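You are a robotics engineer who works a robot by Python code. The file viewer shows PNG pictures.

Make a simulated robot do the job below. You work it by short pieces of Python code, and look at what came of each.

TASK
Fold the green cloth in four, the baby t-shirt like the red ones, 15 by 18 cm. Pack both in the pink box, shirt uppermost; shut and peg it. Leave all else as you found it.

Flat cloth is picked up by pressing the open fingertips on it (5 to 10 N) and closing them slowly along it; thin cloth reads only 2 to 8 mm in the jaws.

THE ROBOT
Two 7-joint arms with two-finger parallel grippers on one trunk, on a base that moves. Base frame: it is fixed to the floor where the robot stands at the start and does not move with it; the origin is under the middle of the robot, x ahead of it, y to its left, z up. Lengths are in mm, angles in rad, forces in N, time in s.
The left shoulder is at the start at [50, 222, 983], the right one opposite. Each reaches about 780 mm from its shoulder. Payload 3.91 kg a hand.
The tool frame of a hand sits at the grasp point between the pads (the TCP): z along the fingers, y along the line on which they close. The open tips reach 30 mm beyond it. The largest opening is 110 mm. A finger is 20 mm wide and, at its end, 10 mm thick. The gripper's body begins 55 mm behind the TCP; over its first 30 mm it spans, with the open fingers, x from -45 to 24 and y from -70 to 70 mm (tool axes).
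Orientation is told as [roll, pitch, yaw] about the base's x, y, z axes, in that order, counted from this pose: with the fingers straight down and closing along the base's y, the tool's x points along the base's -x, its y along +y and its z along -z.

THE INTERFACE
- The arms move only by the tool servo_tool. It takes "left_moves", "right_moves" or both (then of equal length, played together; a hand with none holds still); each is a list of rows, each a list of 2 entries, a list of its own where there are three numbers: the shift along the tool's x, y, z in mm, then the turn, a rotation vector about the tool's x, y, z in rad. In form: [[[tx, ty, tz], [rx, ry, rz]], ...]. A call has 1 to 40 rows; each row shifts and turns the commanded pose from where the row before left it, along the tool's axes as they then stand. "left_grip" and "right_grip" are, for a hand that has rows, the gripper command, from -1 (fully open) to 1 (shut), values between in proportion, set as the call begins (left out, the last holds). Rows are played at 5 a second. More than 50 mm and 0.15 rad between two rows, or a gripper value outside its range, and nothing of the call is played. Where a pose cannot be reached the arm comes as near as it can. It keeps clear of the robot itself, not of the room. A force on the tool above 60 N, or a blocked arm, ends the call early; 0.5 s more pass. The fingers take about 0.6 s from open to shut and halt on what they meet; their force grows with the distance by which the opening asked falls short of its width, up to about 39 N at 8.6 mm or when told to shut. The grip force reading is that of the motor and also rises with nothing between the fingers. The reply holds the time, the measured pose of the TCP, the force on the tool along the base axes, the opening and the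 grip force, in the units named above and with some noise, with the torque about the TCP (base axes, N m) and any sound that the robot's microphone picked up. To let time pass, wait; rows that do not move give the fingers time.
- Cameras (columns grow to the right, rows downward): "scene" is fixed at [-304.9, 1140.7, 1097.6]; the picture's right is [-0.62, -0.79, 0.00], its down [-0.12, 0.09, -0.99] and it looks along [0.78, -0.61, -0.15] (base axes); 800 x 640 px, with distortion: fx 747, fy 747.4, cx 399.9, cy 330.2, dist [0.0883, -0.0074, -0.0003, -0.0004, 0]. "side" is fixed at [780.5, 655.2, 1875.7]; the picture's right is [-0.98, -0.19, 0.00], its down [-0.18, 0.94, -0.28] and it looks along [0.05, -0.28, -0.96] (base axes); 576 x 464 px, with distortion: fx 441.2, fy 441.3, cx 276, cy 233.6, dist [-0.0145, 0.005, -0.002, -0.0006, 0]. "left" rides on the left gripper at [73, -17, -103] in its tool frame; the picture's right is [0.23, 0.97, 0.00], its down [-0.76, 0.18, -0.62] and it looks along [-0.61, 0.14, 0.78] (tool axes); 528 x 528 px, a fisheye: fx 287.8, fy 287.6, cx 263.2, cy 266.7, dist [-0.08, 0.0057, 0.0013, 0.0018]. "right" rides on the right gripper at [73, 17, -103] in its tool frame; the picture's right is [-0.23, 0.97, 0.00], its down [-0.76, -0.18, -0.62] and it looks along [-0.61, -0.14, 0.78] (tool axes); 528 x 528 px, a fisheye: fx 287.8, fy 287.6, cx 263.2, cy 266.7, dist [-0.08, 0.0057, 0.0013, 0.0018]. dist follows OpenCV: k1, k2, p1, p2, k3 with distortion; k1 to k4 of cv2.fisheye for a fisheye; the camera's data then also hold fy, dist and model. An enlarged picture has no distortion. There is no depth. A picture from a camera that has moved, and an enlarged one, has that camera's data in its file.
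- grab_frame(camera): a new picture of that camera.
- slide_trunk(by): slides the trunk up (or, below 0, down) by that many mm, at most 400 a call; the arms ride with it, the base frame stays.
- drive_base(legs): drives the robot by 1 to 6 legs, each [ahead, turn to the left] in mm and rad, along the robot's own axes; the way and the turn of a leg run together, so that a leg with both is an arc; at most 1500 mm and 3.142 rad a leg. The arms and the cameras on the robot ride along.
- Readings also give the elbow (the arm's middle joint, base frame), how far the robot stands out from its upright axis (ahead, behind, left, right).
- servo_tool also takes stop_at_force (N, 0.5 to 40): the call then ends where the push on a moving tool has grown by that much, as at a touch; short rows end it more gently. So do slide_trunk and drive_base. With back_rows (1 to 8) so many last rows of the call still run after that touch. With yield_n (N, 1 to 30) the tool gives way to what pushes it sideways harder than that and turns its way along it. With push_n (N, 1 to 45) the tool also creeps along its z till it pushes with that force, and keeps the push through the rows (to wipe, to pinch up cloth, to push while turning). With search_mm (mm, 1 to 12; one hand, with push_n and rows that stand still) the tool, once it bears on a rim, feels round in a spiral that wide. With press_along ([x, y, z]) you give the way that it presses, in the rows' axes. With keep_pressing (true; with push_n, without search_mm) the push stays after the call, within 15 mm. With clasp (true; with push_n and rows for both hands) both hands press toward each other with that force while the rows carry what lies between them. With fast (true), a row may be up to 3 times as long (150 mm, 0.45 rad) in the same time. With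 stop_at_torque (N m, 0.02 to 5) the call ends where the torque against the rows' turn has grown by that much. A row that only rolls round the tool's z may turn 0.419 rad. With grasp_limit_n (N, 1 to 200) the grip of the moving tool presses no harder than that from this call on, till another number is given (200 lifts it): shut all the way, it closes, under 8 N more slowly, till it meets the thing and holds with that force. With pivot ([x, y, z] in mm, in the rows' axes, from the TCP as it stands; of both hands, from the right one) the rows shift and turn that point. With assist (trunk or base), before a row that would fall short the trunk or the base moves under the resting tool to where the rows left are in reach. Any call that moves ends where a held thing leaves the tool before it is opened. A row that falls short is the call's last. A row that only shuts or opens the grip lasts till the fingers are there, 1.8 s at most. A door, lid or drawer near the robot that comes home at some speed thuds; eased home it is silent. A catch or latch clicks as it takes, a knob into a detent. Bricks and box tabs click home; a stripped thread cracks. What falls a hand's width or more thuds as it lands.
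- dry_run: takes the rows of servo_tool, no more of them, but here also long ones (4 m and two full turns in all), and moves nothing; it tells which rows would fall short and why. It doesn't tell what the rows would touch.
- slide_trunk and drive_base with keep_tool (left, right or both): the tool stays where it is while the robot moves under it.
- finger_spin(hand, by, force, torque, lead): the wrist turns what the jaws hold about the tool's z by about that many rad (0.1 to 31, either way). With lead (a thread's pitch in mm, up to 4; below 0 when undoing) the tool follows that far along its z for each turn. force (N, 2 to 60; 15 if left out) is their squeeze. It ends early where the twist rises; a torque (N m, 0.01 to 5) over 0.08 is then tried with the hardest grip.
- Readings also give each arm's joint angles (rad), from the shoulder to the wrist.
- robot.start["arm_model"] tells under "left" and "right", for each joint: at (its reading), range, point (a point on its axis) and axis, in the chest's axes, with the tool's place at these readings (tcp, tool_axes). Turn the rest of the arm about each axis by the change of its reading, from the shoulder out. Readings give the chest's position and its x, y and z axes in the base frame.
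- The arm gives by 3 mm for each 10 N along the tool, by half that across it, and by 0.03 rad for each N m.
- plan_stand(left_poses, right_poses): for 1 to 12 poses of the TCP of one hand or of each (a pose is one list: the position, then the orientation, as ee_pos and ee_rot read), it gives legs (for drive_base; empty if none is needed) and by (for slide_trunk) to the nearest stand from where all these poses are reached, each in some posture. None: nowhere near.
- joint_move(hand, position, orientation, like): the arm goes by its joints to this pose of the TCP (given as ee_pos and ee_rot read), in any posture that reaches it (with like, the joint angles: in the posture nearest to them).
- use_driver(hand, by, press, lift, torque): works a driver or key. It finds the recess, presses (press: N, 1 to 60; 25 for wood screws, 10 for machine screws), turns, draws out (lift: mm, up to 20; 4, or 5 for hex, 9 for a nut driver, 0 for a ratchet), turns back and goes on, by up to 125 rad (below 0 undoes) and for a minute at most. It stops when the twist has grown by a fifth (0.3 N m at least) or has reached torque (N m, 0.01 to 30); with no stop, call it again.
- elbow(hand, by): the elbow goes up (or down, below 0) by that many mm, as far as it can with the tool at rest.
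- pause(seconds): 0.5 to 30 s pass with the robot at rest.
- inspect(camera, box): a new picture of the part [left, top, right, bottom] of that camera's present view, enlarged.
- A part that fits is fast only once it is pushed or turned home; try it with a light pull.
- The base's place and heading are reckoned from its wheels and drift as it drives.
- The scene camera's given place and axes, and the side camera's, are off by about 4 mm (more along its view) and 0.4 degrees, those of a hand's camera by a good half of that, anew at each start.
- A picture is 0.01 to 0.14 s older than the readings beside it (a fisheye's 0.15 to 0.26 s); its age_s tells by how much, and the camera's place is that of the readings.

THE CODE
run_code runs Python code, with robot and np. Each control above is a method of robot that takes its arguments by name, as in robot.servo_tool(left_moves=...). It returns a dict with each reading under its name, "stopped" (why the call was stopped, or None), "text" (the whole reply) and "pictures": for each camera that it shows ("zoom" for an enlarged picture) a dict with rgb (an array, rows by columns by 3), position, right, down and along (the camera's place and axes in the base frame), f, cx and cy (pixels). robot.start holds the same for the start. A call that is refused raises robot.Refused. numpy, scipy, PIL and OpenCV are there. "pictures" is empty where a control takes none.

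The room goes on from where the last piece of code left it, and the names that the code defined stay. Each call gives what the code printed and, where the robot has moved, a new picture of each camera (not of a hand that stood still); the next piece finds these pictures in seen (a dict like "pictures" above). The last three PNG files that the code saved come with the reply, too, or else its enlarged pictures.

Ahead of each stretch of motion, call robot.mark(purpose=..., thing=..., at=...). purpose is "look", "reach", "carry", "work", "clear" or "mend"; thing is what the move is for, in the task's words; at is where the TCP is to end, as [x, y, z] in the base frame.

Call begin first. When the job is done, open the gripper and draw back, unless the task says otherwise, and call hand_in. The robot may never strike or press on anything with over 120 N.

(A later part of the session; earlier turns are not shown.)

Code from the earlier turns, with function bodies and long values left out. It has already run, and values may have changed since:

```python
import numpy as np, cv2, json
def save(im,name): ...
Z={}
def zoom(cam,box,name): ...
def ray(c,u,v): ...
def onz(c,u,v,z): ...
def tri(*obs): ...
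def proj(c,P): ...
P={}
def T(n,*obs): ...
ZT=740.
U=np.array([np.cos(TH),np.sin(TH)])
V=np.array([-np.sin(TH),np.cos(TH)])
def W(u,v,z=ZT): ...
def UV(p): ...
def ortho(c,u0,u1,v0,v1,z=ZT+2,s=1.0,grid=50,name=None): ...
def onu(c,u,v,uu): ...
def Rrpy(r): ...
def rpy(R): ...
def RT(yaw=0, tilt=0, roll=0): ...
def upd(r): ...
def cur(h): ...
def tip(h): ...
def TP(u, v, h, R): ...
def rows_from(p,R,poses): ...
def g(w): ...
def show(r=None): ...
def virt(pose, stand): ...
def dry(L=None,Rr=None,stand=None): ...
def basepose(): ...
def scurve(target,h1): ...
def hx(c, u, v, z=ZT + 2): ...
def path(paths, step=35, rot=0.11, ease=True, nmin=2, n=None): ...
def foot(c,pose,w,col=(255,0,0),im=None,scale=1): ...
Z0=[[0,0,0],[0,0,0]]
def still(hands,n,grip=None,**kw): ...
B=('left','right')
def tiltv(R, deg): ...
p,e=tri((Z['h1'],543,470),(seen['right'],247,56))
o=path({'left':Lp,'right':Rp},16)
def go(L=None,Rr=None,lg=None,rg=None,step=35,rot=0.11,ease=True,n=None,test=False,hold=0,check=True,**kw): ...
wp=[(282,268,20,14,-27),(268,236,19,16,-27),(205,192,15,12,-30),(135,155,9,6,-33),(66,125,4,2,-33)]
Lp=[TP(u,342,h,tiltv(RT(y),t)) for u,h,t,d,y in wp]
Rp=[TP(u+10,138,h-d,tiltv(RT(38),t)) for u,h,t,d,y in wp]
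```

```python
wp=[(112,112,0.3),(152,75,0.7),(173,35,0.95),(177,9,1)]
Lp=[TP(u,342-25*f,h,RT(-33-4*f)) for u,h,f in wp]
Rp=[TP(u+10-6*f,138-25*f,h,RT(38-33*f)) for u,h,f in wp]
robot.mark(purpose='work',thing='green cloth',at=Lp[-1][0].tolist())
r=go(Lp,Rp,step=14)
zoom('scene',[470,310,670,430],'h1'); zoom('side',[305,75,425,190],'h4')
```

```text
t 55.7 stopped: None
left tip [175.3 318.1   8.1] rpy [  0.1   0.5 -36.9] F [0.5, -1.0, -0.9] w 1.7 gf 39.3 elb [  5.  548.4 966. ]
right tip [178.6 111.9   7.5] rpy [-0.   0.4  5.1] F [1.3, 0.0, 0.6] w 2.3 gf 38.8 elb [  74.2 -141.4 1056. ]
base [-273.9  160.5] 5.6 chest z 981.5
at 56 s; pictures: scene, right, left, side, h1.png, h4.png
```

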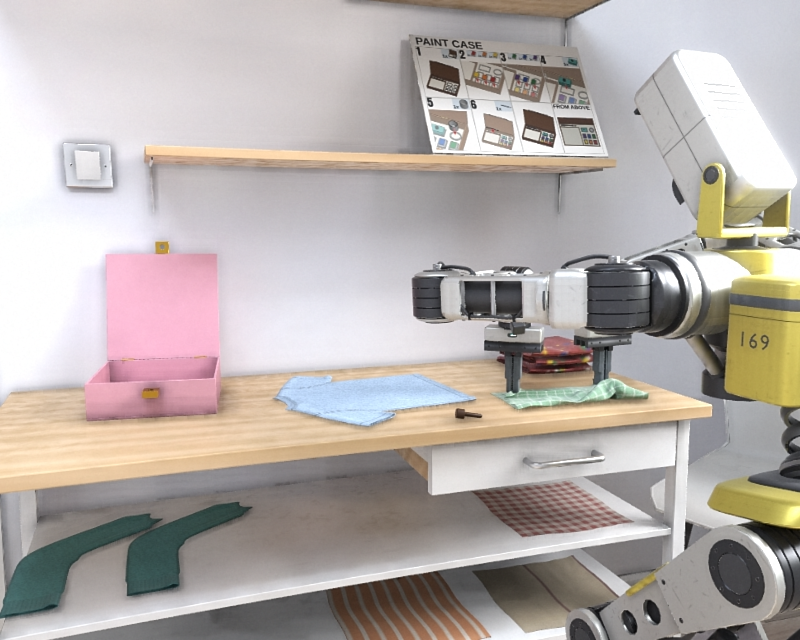

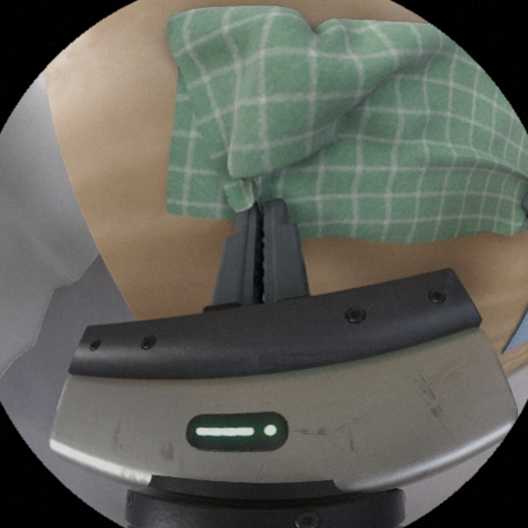

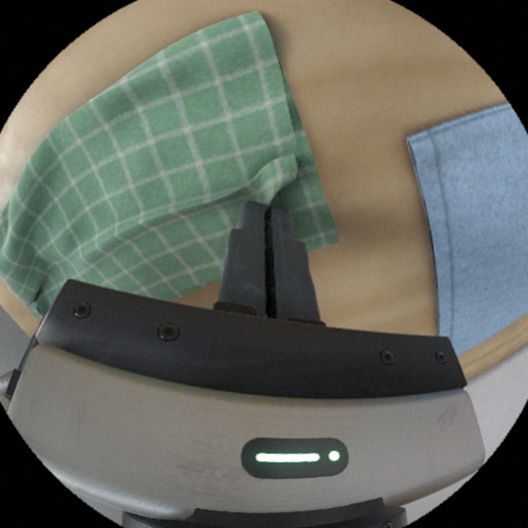

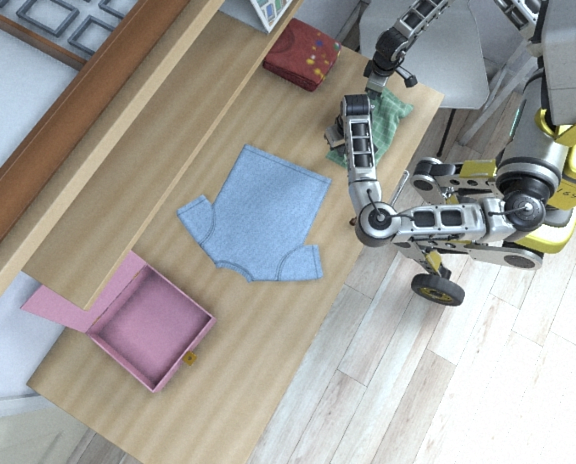

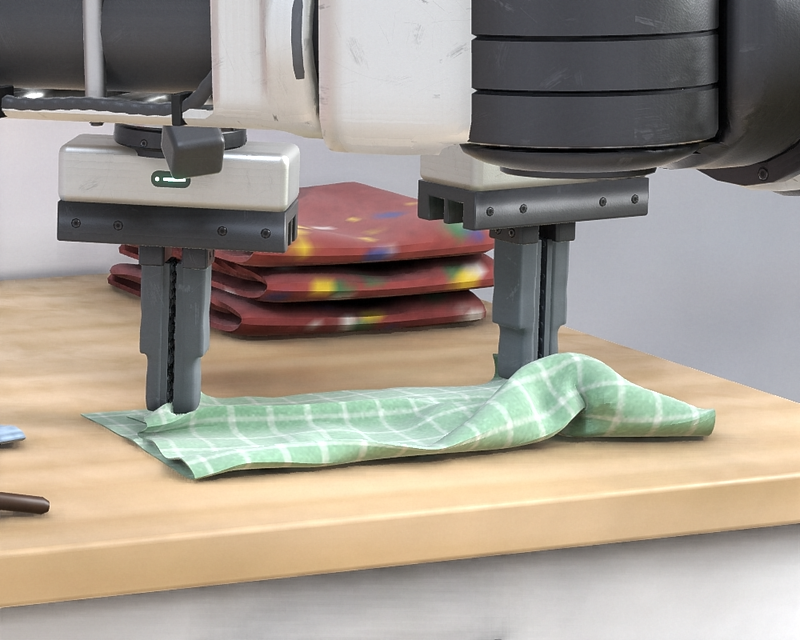

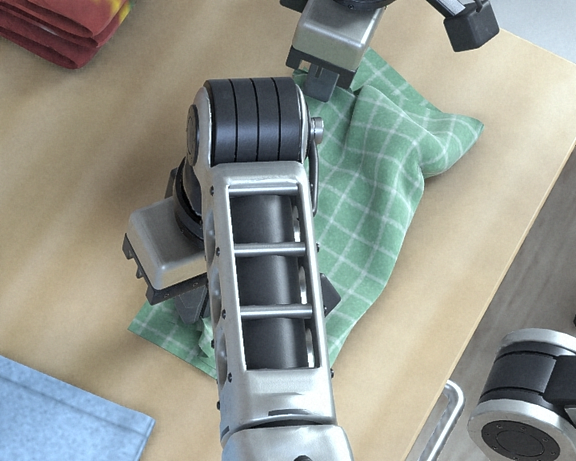

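```python
a=ortho(seen['left'],20,250,20,400,z=744,s=2.6,grid=20,name='o1')
b=ortho(seen['right'],20,250,20,400,z=744,s=2.6,grid=20,name='o2')
```

```text
at 56 s; pictures: o1.png, o2.png
```

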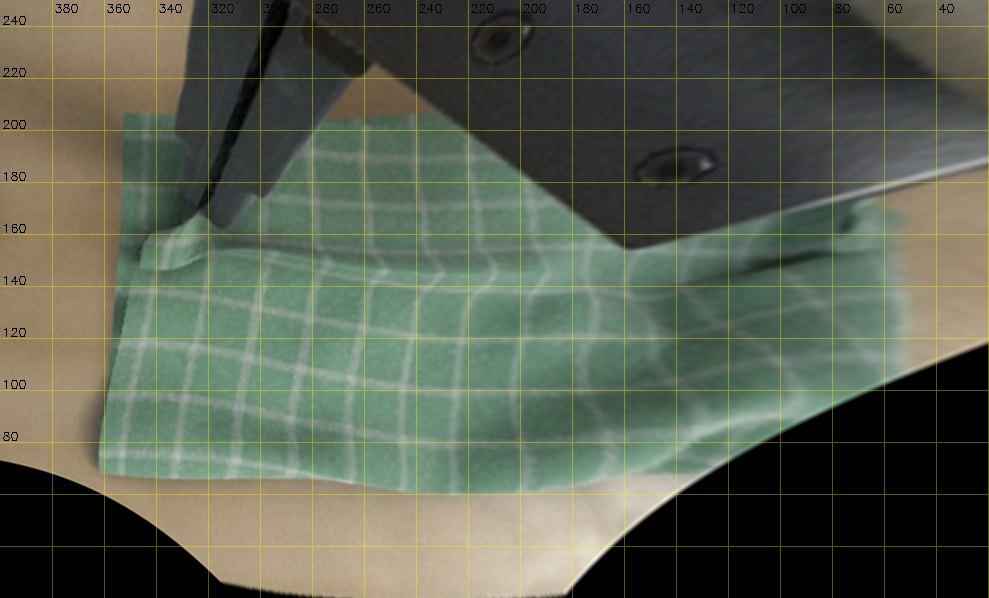

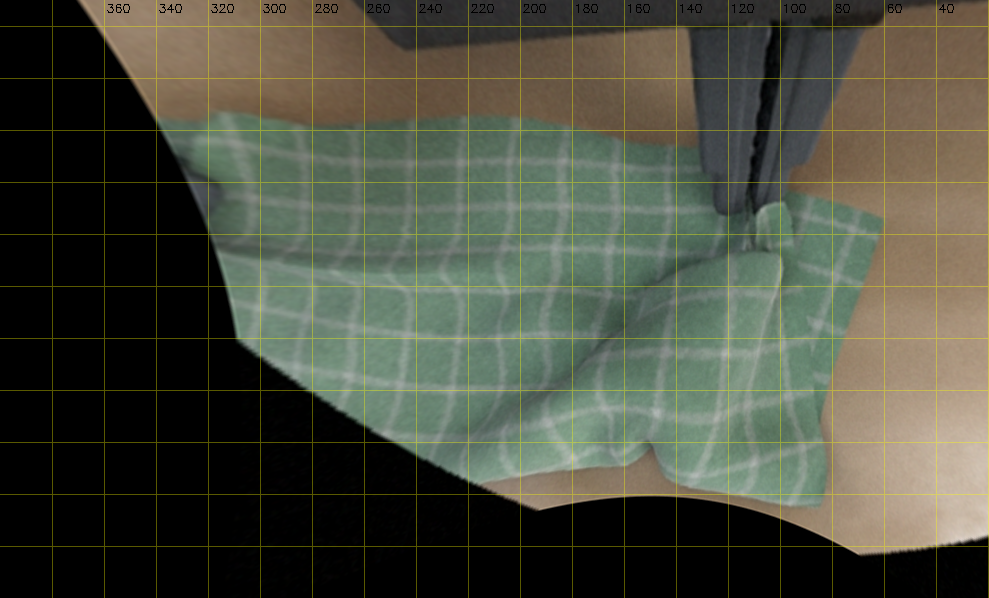

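```python
robot.mark(purpose='clear',thing='green cloth',at=W(170,320,ZT+130).tolist())
r=go([TP(176,318,6,RT(-37))],[TP(180,108,6,RT(5))],lg=g(40),rg=g(55),n=3)
r=go([TP(177,319,40,RT(-37)),TP(170,340,110,RT(-20))],[TP(181,107,40,RT(5)),TP(185,100,110,RT(5))],step=25)
zoom('scene',[470,310,670,430],'h1')
a=ortho(seen['left'],20,250,20,400,z=744,s=2.6,grid=20,name='o1')
b=ortho(seen['right'],20,250,20,400,z=744,s=2.6,grid=20,name='o2')
```

```text
t 56.8 stopped: None
left tip [176.2 318.2   6.1] rpy [  0.3   0.  -37.4] F [0.8, 1.4, -0.9] w 39.7 gf 0.2 elb [  4.7 549.3 965. ]
right tip [180.3 107.6   6.3] rpy [-0.2  0.   4.5] F [0.4, 0.1, -0.5] w 55.1 gf 0.1 elb [  73.  -143.9 1056. ]
base [-273.9  160.5] 5.6 chest z 981.5
t 58.5 stopped: None
left tip [170.1 340.5 110. ] rpy [ -0.4   0.  -19.9] F [0.4, -0.3, -1.9] w 39.7 gf 0.1 elb [  -6.1  562.5 1011. ]
right tip [185.   99.6 110. ] rpy [ 0.3 -0.2  5. ] F [0.6, -0.7, -0.5] w 55.1 gf 0.0 elb [  53.1 -157.1 1099. ]
base [-273.9  160.5] 5.6 chest z 981.5
at 58 s; pictures: scene, right, left, side, h1.png, o1.png, o2.png
```

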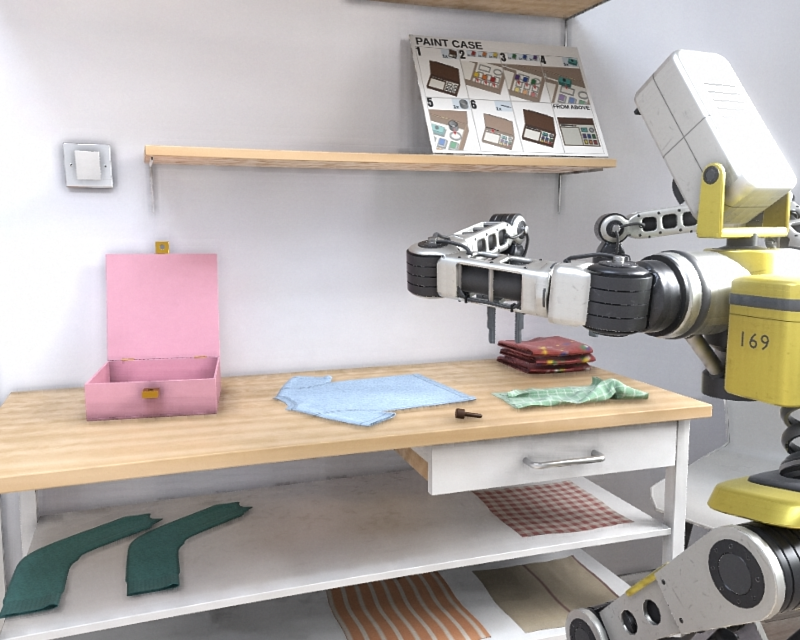

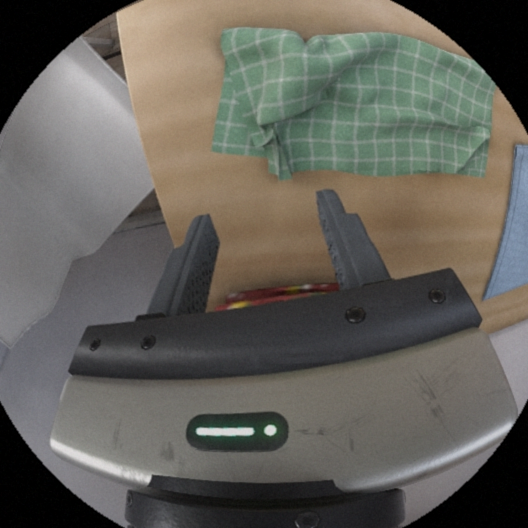

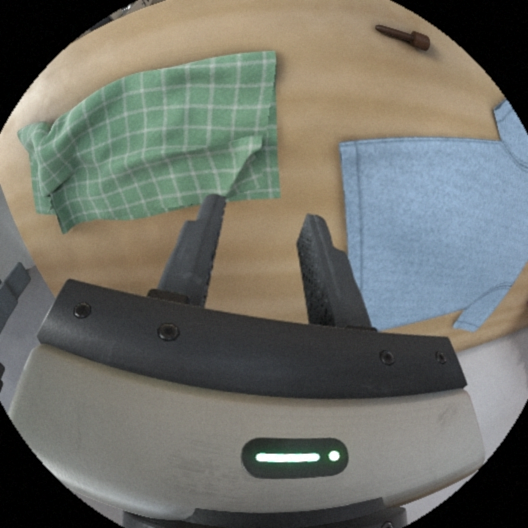

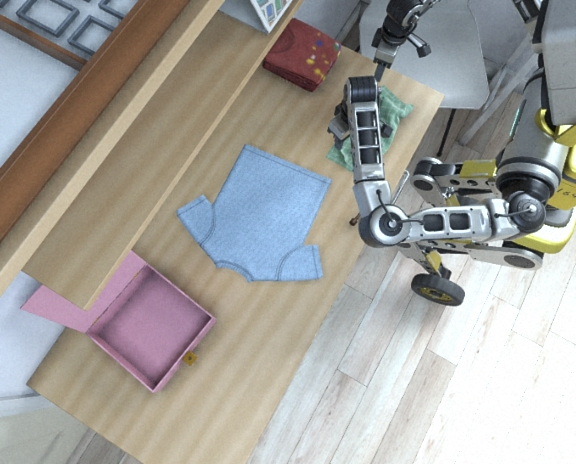

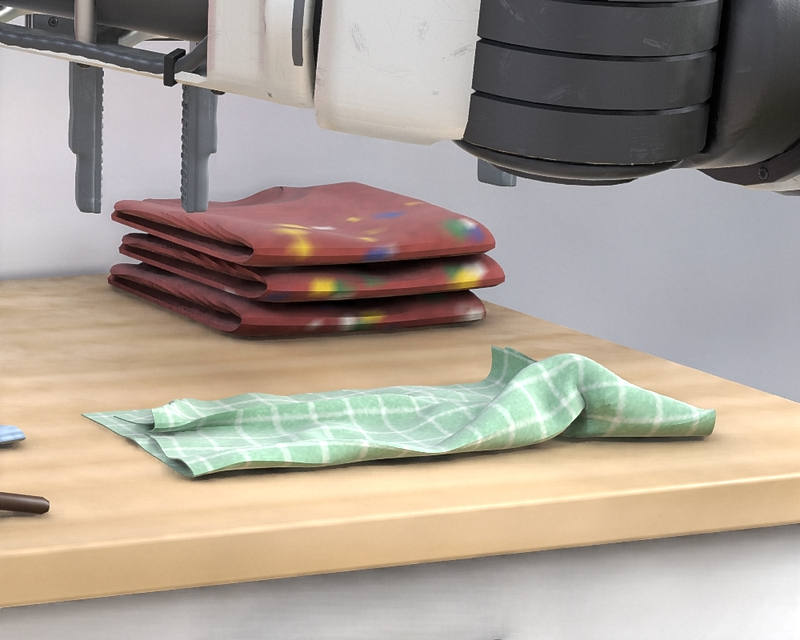

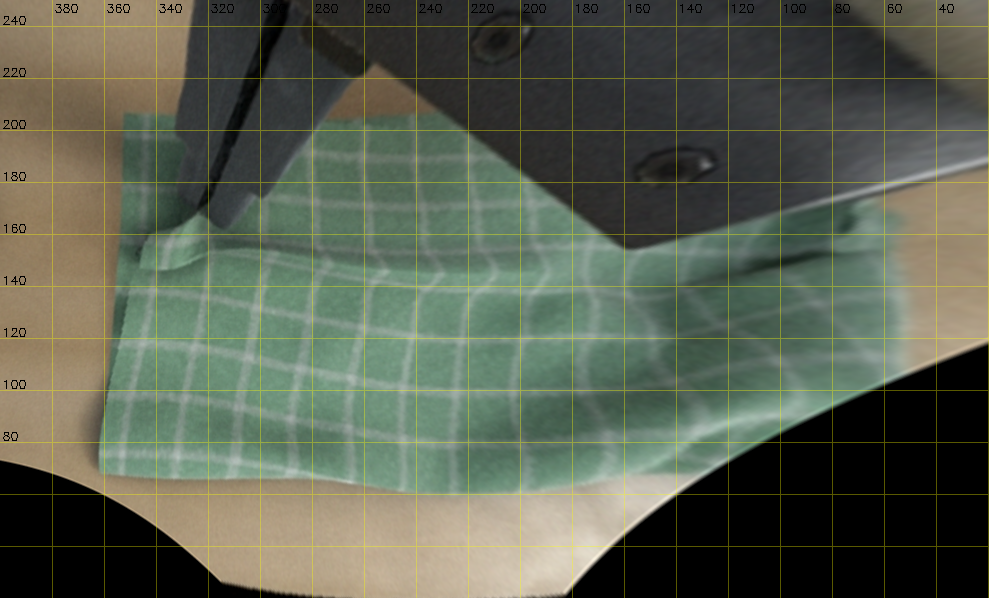

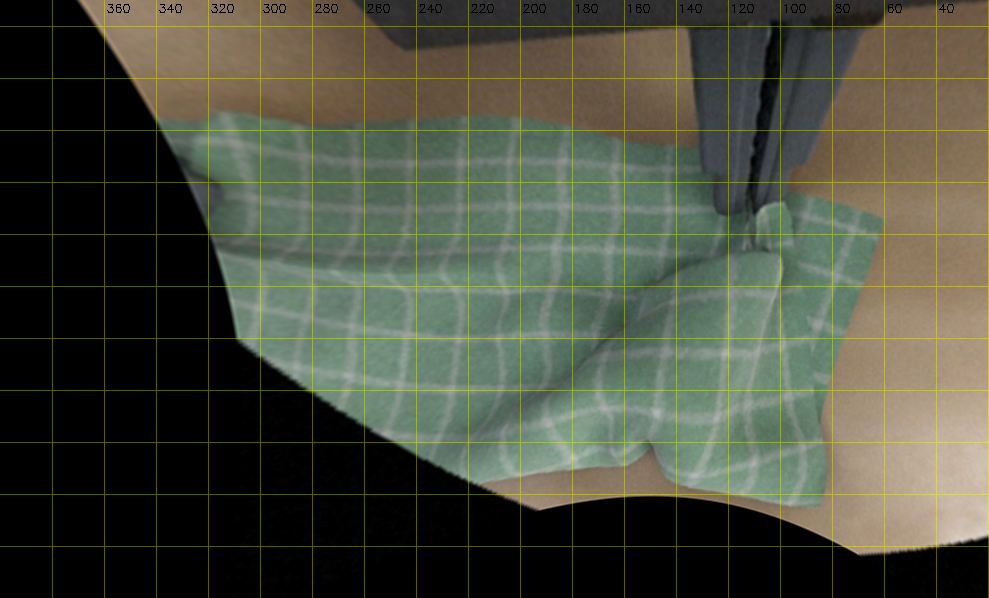

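```python
def grab(c):
    return robot.grab_frame(camera=c)['pictures'][c]
zr=zoom('right',[190,15,370,195],'zr'); zl=zoom('left',[150,40,320,210],'zl')
b=ortho(seen['right'],20,250,20,400,z=744,s=2.6,grid=20,name='o2')
```

```text
at 58 s; pictures: zr.png, zl.png, o2.png
```

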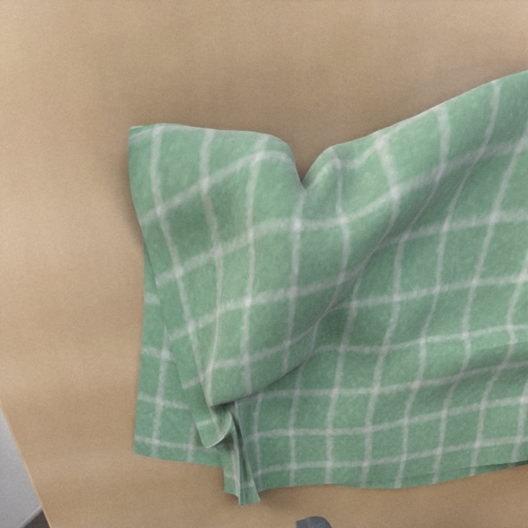

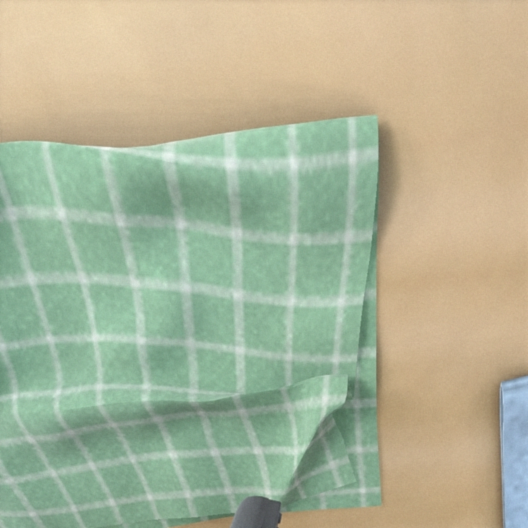

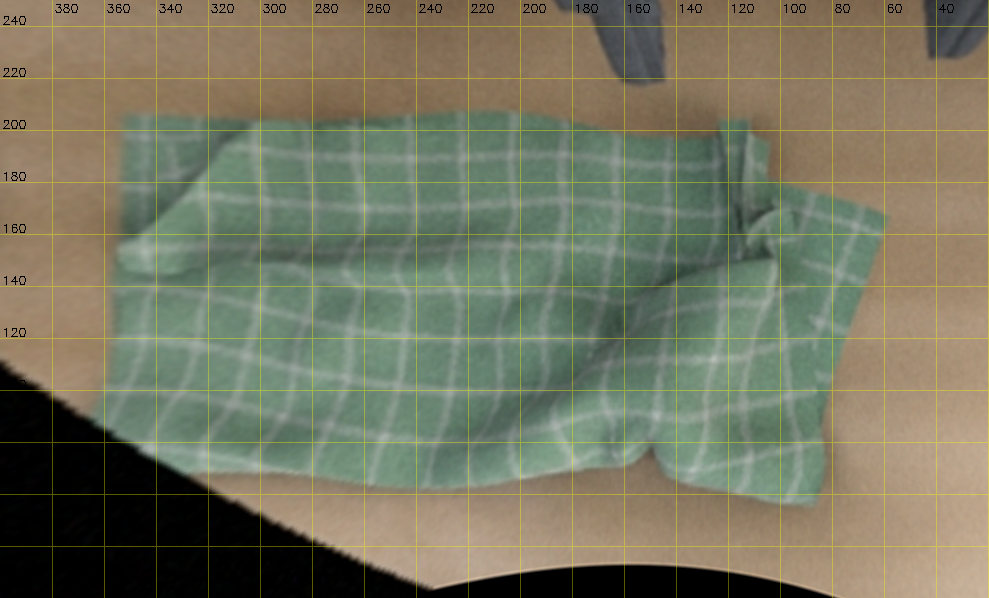

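```python
robot.mark(purpose='mend',thing='green cloth',at=W(177,318,ZT+33).tolist())
r=go([TP(176,320,50,RT(-37)),TP(177,318,5,RT(-40))],[TP(181,108,50,RT(4)),TP(181,110,5,RT(3))],lg=g(24),rg=g(26),step=25)
zl=zoom('left',[190,130,340,280],'zl'); zr=zoom('right',[190,130,340,280],'zr')
```

```text
t 60.2 stopped: None
left tip [177.  318.3   4.3] rpy [  0.2   0.1 -39.8] F [-0.2, 2.5, 0.8] w 25.5 gf 0.1 elb [  4.7 549.3 966. ]
right tip [180.8 110.2   4.8] rpy [-0.3  0.1  3.3] F [0.7, 0.1, 0.2] w 26.1 gf 0.1 elb [  74.2 -141.5 1055. ]
base [-273.9  160.5] 5.6 chest z 981.2
at 60 s; pictures: scene, right, left, side, zl.png, zr.png
```

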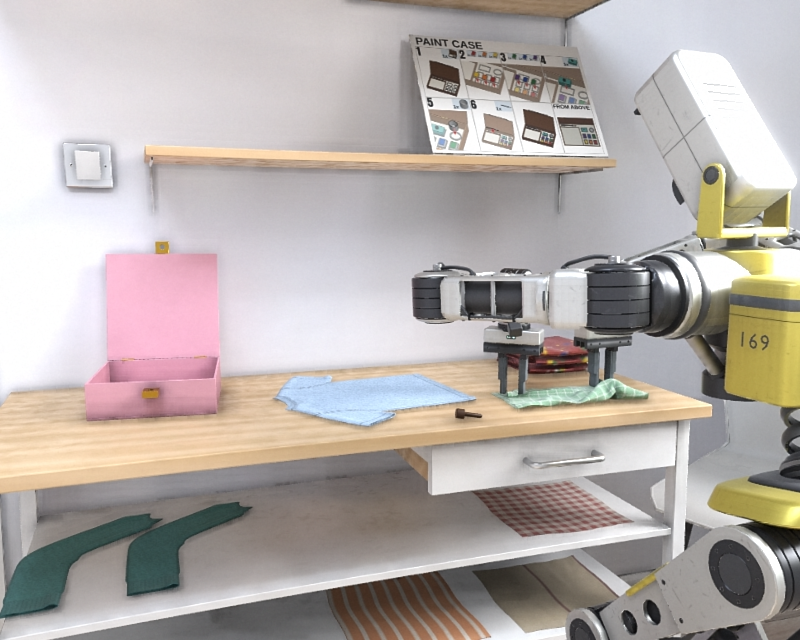

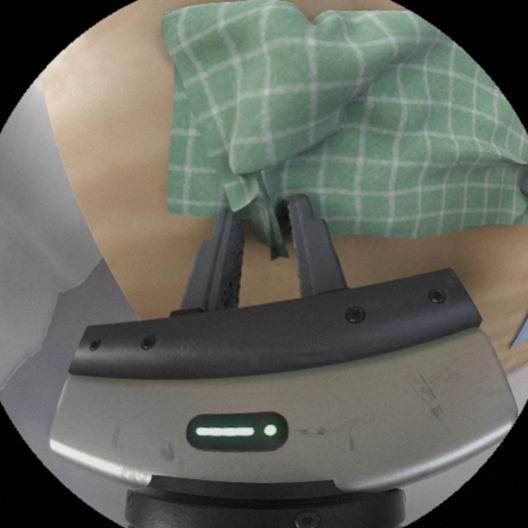

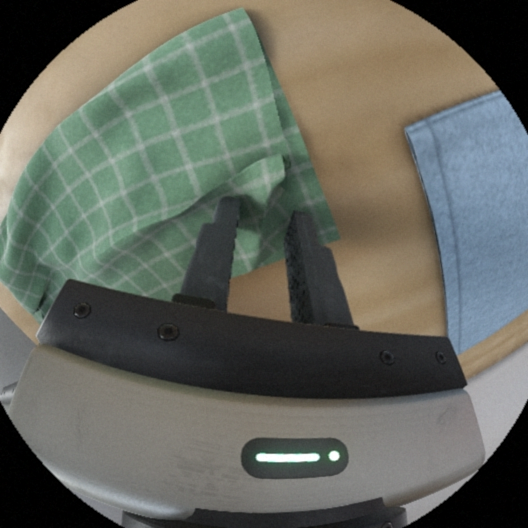

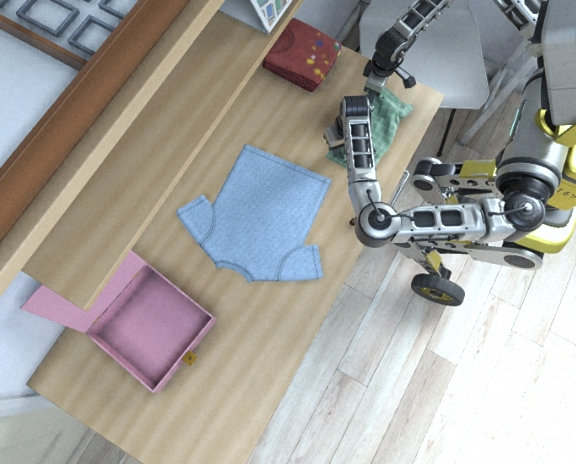

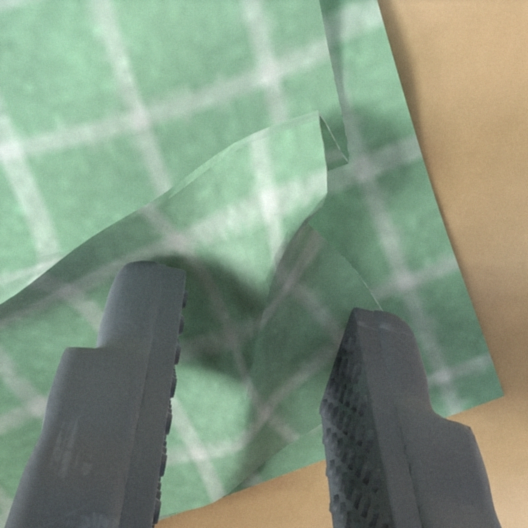

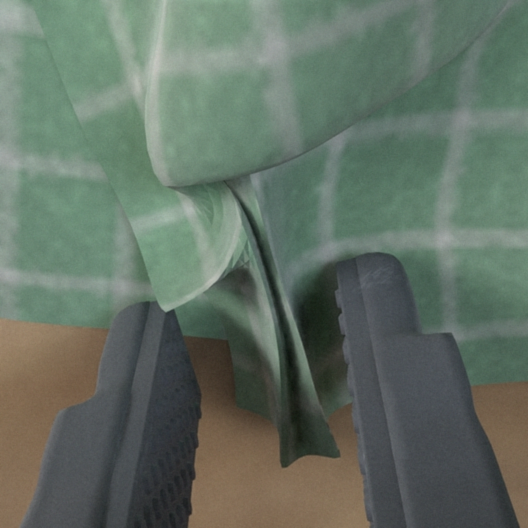

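```python
r=robot.servo_tool(left_moves=[Z0]*2,right_moves=[[[0,0.5,0],[0,0,0]]]*2,left_grip=g(15),right_grip=g(4)); upd(r)
r=still(B,4,push_n=5)
zr=zoom('right',[190,130,340,280],'zr0')
wl=[15,23,31,40]; wr=[4,19,35,51]
for i in range(1,4):
    dl=(wl[i]-wl[i-1])/2; dr=(wr[i]-wr[i-1])/2
    r=robot.servo_tool(left_moves=[[[0,dl,0],[0,0,0]]],right_moves=[[[0,-dr,0],[0,0,0]]],left_grip=g(wl[i]),right_grip=g(wr[i]),push_n=5); show(r)
zl=zoom('left',[190,130,340,280],'zl'); zr=zoom('right',[170,110,360,300],'zr')
```

```text
t 62.9 stopped: None
left tip [177.1 318.2   2. ] rpy [  0.2   0.  -39.8] F [-0.7, 2.6, 4.3] w 15.4 gf 0.1 elb [  4.7 549.3 964. ]
right tip [180.7 111.4   2. ] rpy [-0.2  0.   3.3] F [0.1, -1.2, 5.3] w 3.5 gf 1.4 elb [  74.8 -140.1 1053. ]
base [-273.9  160.5] 5.6 chest z 981.3
t 63.7 stopped: None
left tip [179.2 320.3   1.9] rpy [  0.2  -0.1 -39.8] F [-2.8, 0.9, 4.4] w 23.2 gf 0.1 elb [  4.4 550.3 964. ]
right tip [181.4 104.3   1.9] rpy [ 0.2 -0.3  3.3] F [1.2, 1.5, 4.6] w 16.8 gf 1.1 elb [  72.4 -148.4 1053. ]
base [-273.9  160.5] 5.6 chest z 981.2
t 64.6 stopped: None
left tip [182.  323.4   1.9] rpy [  0.2  -0.2 -39.9] F [-2.2, -0.6, 4.1] w 31.0 gf 0.1 elb [  3.1 550.9 964. ]
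right tip [182.   96.    1.9] rpy [ 0.  -0.3  3.3] F [0.8, -0.2, 4.7] w 34.8 gf 0.1 elb [  70.2 -154.4 1053. ]
base [-273.9  160.5] 5.6 chest z 981.2
t 65.5 stopped: None
left tip [184.5 326.5   1.9] rpy [ -0.    0.1 -40. ] F [-1.6, -1.8, 5.5] w 39.7 gf 0.0 elb [  3.1 550.9 964. ]
right tip [182.1  88.5   1.9] rpy [ 0.  -0.2  3.3] F [0.7, 1.3, 3.3] w 51.0 gf 0.9 elb [  68.  -160.4 1053. ]
base [-273.9  160.5] 5.6 chest z 981.2
at 66 s; pictures: scene, right, left, side, zr0.png, zl.png, zr.png
```

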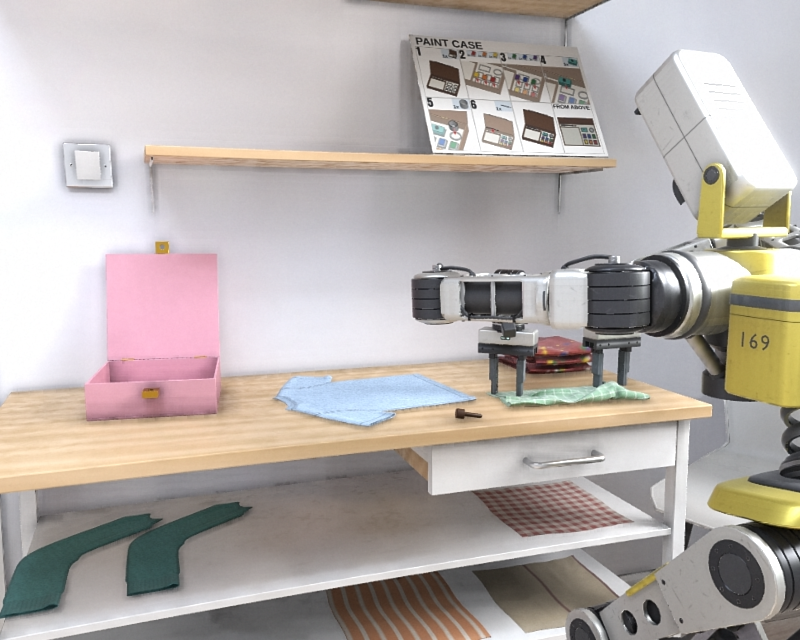

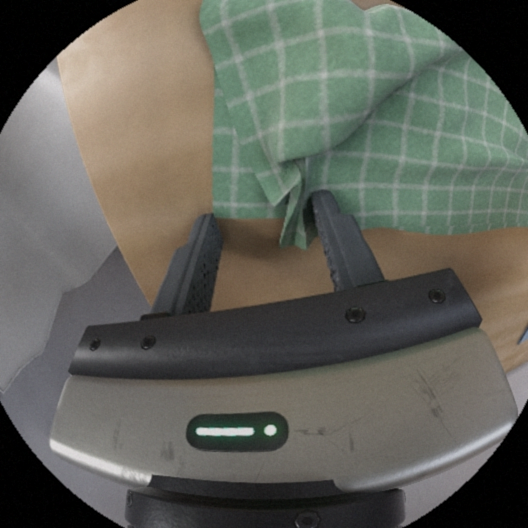

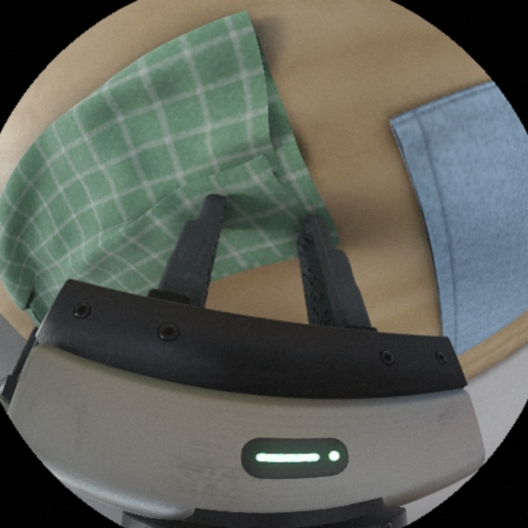

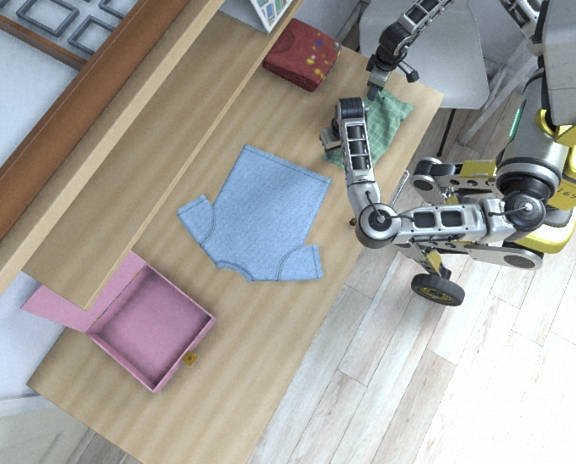

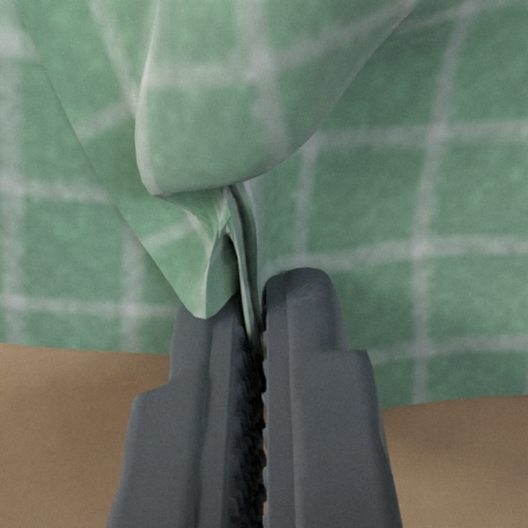

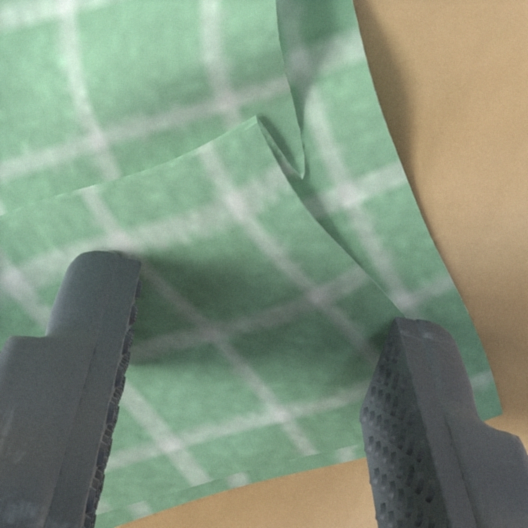

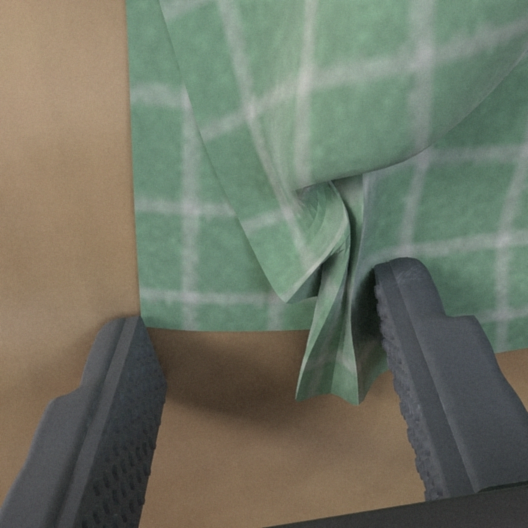

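```python
zoom('scene',[560,350,660,410],'h1'); zoom('side',[355,70,420,130],'h4'); zr=zoom('right',[240,140,350,260],'zr')
```

```text
at 66 s; pictures: h1.png, h4.png, zr.png
```

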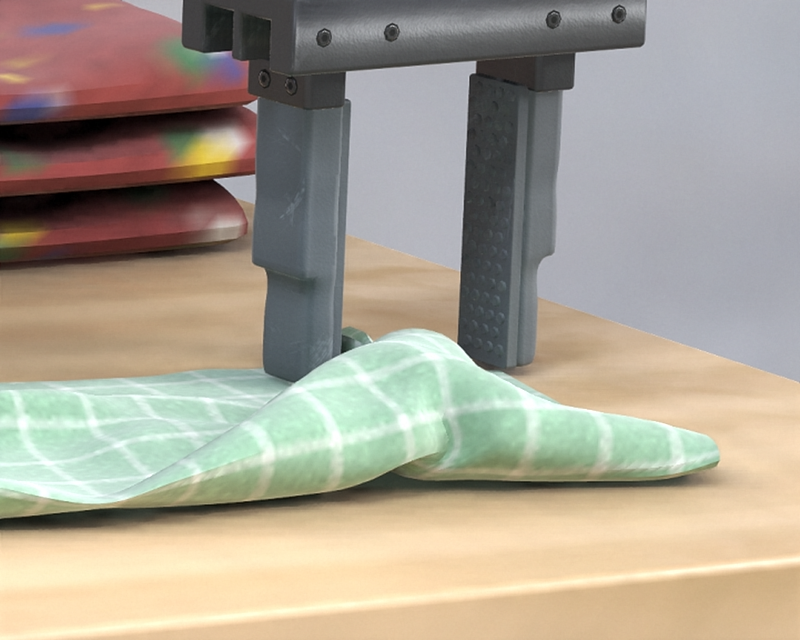

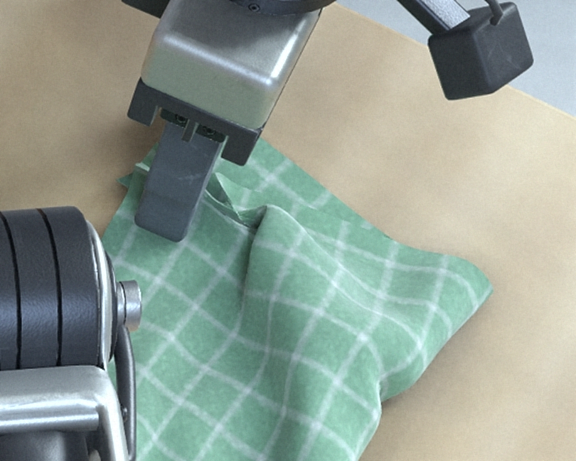

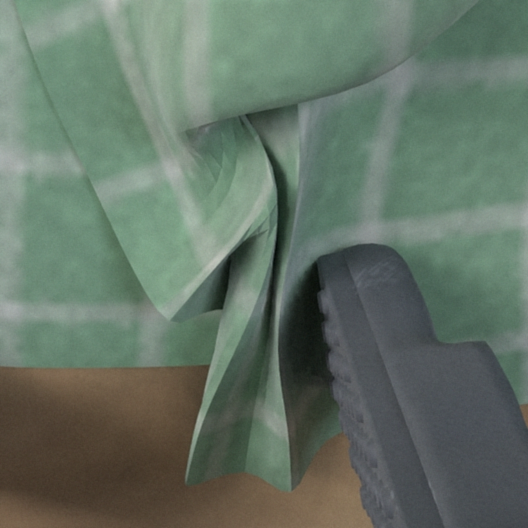

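```python
zr=Z['zr']
for n,px,hh in[('crest1',(188,483),(8,12,16)),('valley',(248,472),(2,5)),('crest2',(290,490),(10,15)),('valley near',(268,320),(3,6)),('side crest',(170,320),(6,12)),('side edge',(95,190),(3,6)),('bottom edge',(100,367),(1,)),('finger',(345,255),(2,))]:
    print(n,[UV(onz(zr,*px,ZT+h))[:2] for h in hh])
T('c1',(zr,188,483),(Z['h4'],134,168)); T('c2',(zr,290,490),(Z['h4'],118,182)); T('sc',(zr,170,320),(Z['h4'],215,172))
for k in('c1','c2','sc'): print(UV(P[k]))
```

```text
crest1 [array([196.5,  96. ]), array([193.7,  96.2]), array([190.9,  96.4])]
valley [array([200.3, 104.6]), array([198.2, 104.5])]
crest2 [array([198.7, 109.8]), array([195. , 109.5])]
valley near [array([176.1, 109.5]), array([174.5, 109.4])]
side crest [array([172.4,  97. ]), array([169.4,  97.3])]
side edge [array([155.3,  90.5]), array([154.2,  90.7])]
bottom edge [array([180.3,  86.4])]
finger [array([169.3, 120. ])]
c1 [ 662.4 -160.5  734.7] [1.3, 1.3]
c2 [ 667.7 -147.3  740.9] [0.0, 0.0]
sc [ 631.6 -149.9  750.6] [2.1, 2.1]
[204.6  96.1 734.7]
[205.4 110.4 740.9]
[172.2  96.2 750.6]
at 66 s; pictures: none, as the robot has not moved
```

```python
robot.mark(purpose='mend',thing='green cloth',at=W(172,35,ZT+32).tolist())
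Rr_=RT(0)
r=go(None,[TP(181,88,24,Rr_),TP(166,66,24,Rr_),TP(163,65.5,5,Rr_)],step=16)
r=still(['right'],4,push_n=4)
zr=zoom('right',[220,110,400,290],'zr0')
def slide(h,du,dv,n):
    p,R=cur(h); d=R.T@np.r_[du*U+dv*V,0]/n
    return [[d.tolist(),[0,0,0]]]*n
r=robot.servo_tool(right_moves=slide('right',9,-28,5),push_n=4); show(r)
zr=zoom('right',[220,110,400,290],'zr')
```

```text
t 67.2 stopped: None
left tip [184.9 326.7   1.9] rpy [  0.1   0.  -40. ] F [-1.7, -1.1, 6.0] w 39.7 gf 0.0 elb [  3.1 550.9 964. ]
right tip [162.4  64.3   3.4] rpy [-0.2  0.3  0.2] F [-0.1, -0.5, 0.1] w 50.8 gf 0.0 elb [  55.9 -186.8 1054. ]
base [-273.9  160.5] 5.6 chest z 981.2
t 68.2 stopped: None
left tip [184.8 326.7   1.9] rpy [  0.1   0.  -40. ] F [-1.4, -1.4, 6.0] w 39.7 gf 0.0 elb [  3.1 550.9 964. ]
right tip [162.6  64.5   1.9] rpy [-0.   0.2  0.2] F [0.5, -1.3, 4.9] w 50.8 gf 0.2 elb [  55.9 -186.8 1053. ]
base [-273.9  160.5] 5.6 chest z 981.2
t 69.6 stopped: None
left tip [184.8 326.7   1.9] rpy [  0.1  -0.1 -40. ] F [-1.5, -1.6, 5.9] w 39.7 gf 0.0 elb [  3.1 550.9 964. ]
right tip [171.5  37.5   1.8] rpy [0.3 0.3 0.3] F [1.1, 1.1, 4.2] w 51.0 gf 0.8 elb [  46.  -207.1 1049. ]
base [-273.9  160.5] 5.6 chest z 981.2
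at 70 s; pictures: scene, right, side, zr0.png, zr.png
```

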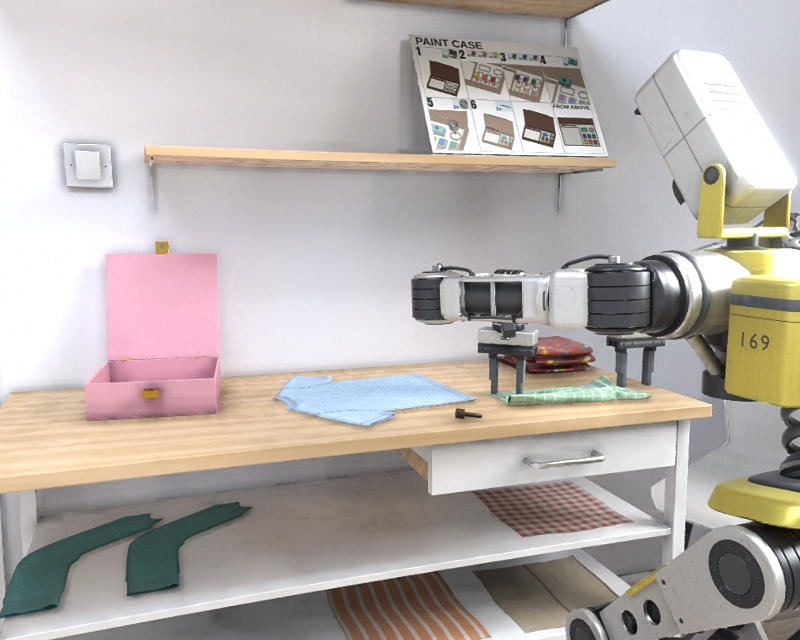

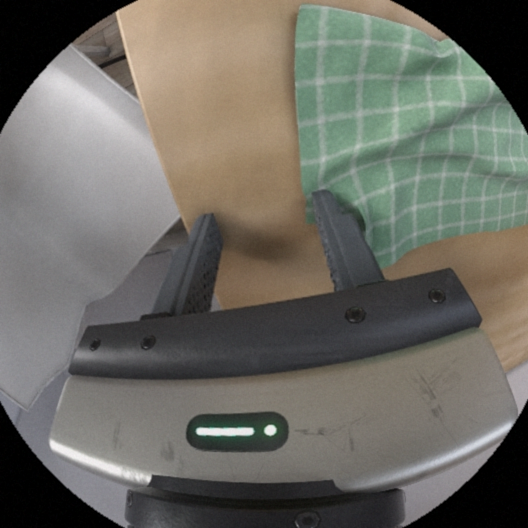

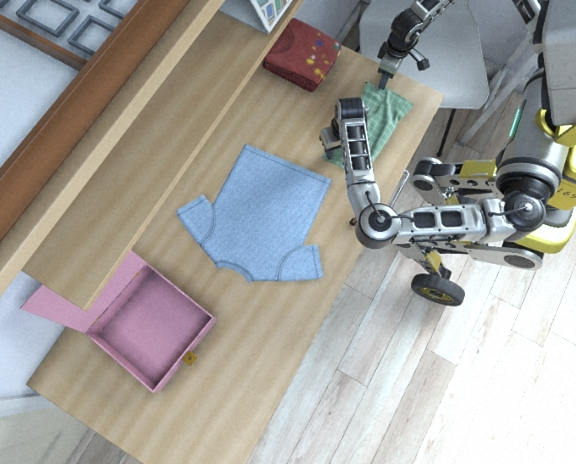

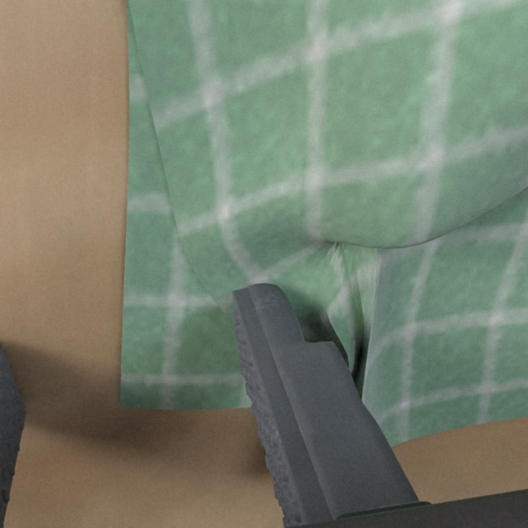

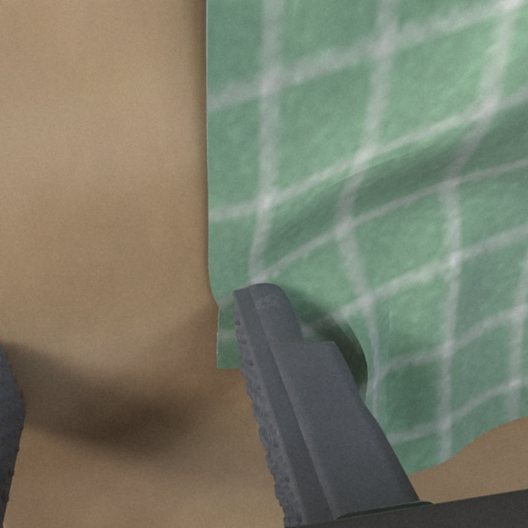

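```python
robot.mark(purpose='clear',thing='green cloth',at=W(170,110,ZT+150).tolist())
r=go([TP(185,328,35,RT(-38)),TP(150,400,150,RT(-5))],[TP(172,40,35,RT(0)),TP(175,130,125,RT(0))],step=28)
cr=grab('right'); cl=grab('left')
b=ortho(cr,20,250,20,400,z=743,s=2.6,grid=20,name='o2')
zoom('scene',[470,340,670,430],'h1'); zoom('right',[130,20,400,200],'zr')
```

```text
t 72.1 stopped: None
left tip [150.6 400.9 147.7] rpy [-0.   0.1 -5. ] F [1.9, 0.1, -1.5] w 40.0 gf 0.2 elb [ -44.7  601.1 1037. ]
right tip [175.7 130.4 122.9] rpy [-0.4  0.  -0.2] F [-0.1, 0.8, -0.8] w 50.8 gf 0.0 elb [  58.9 -130.8 1105. ]
base [-273.9  160.5] 5.6 chest z 980.7
at 72 s; pictures: scene, right, left, side, o2.png, h1.png, zr.png
```

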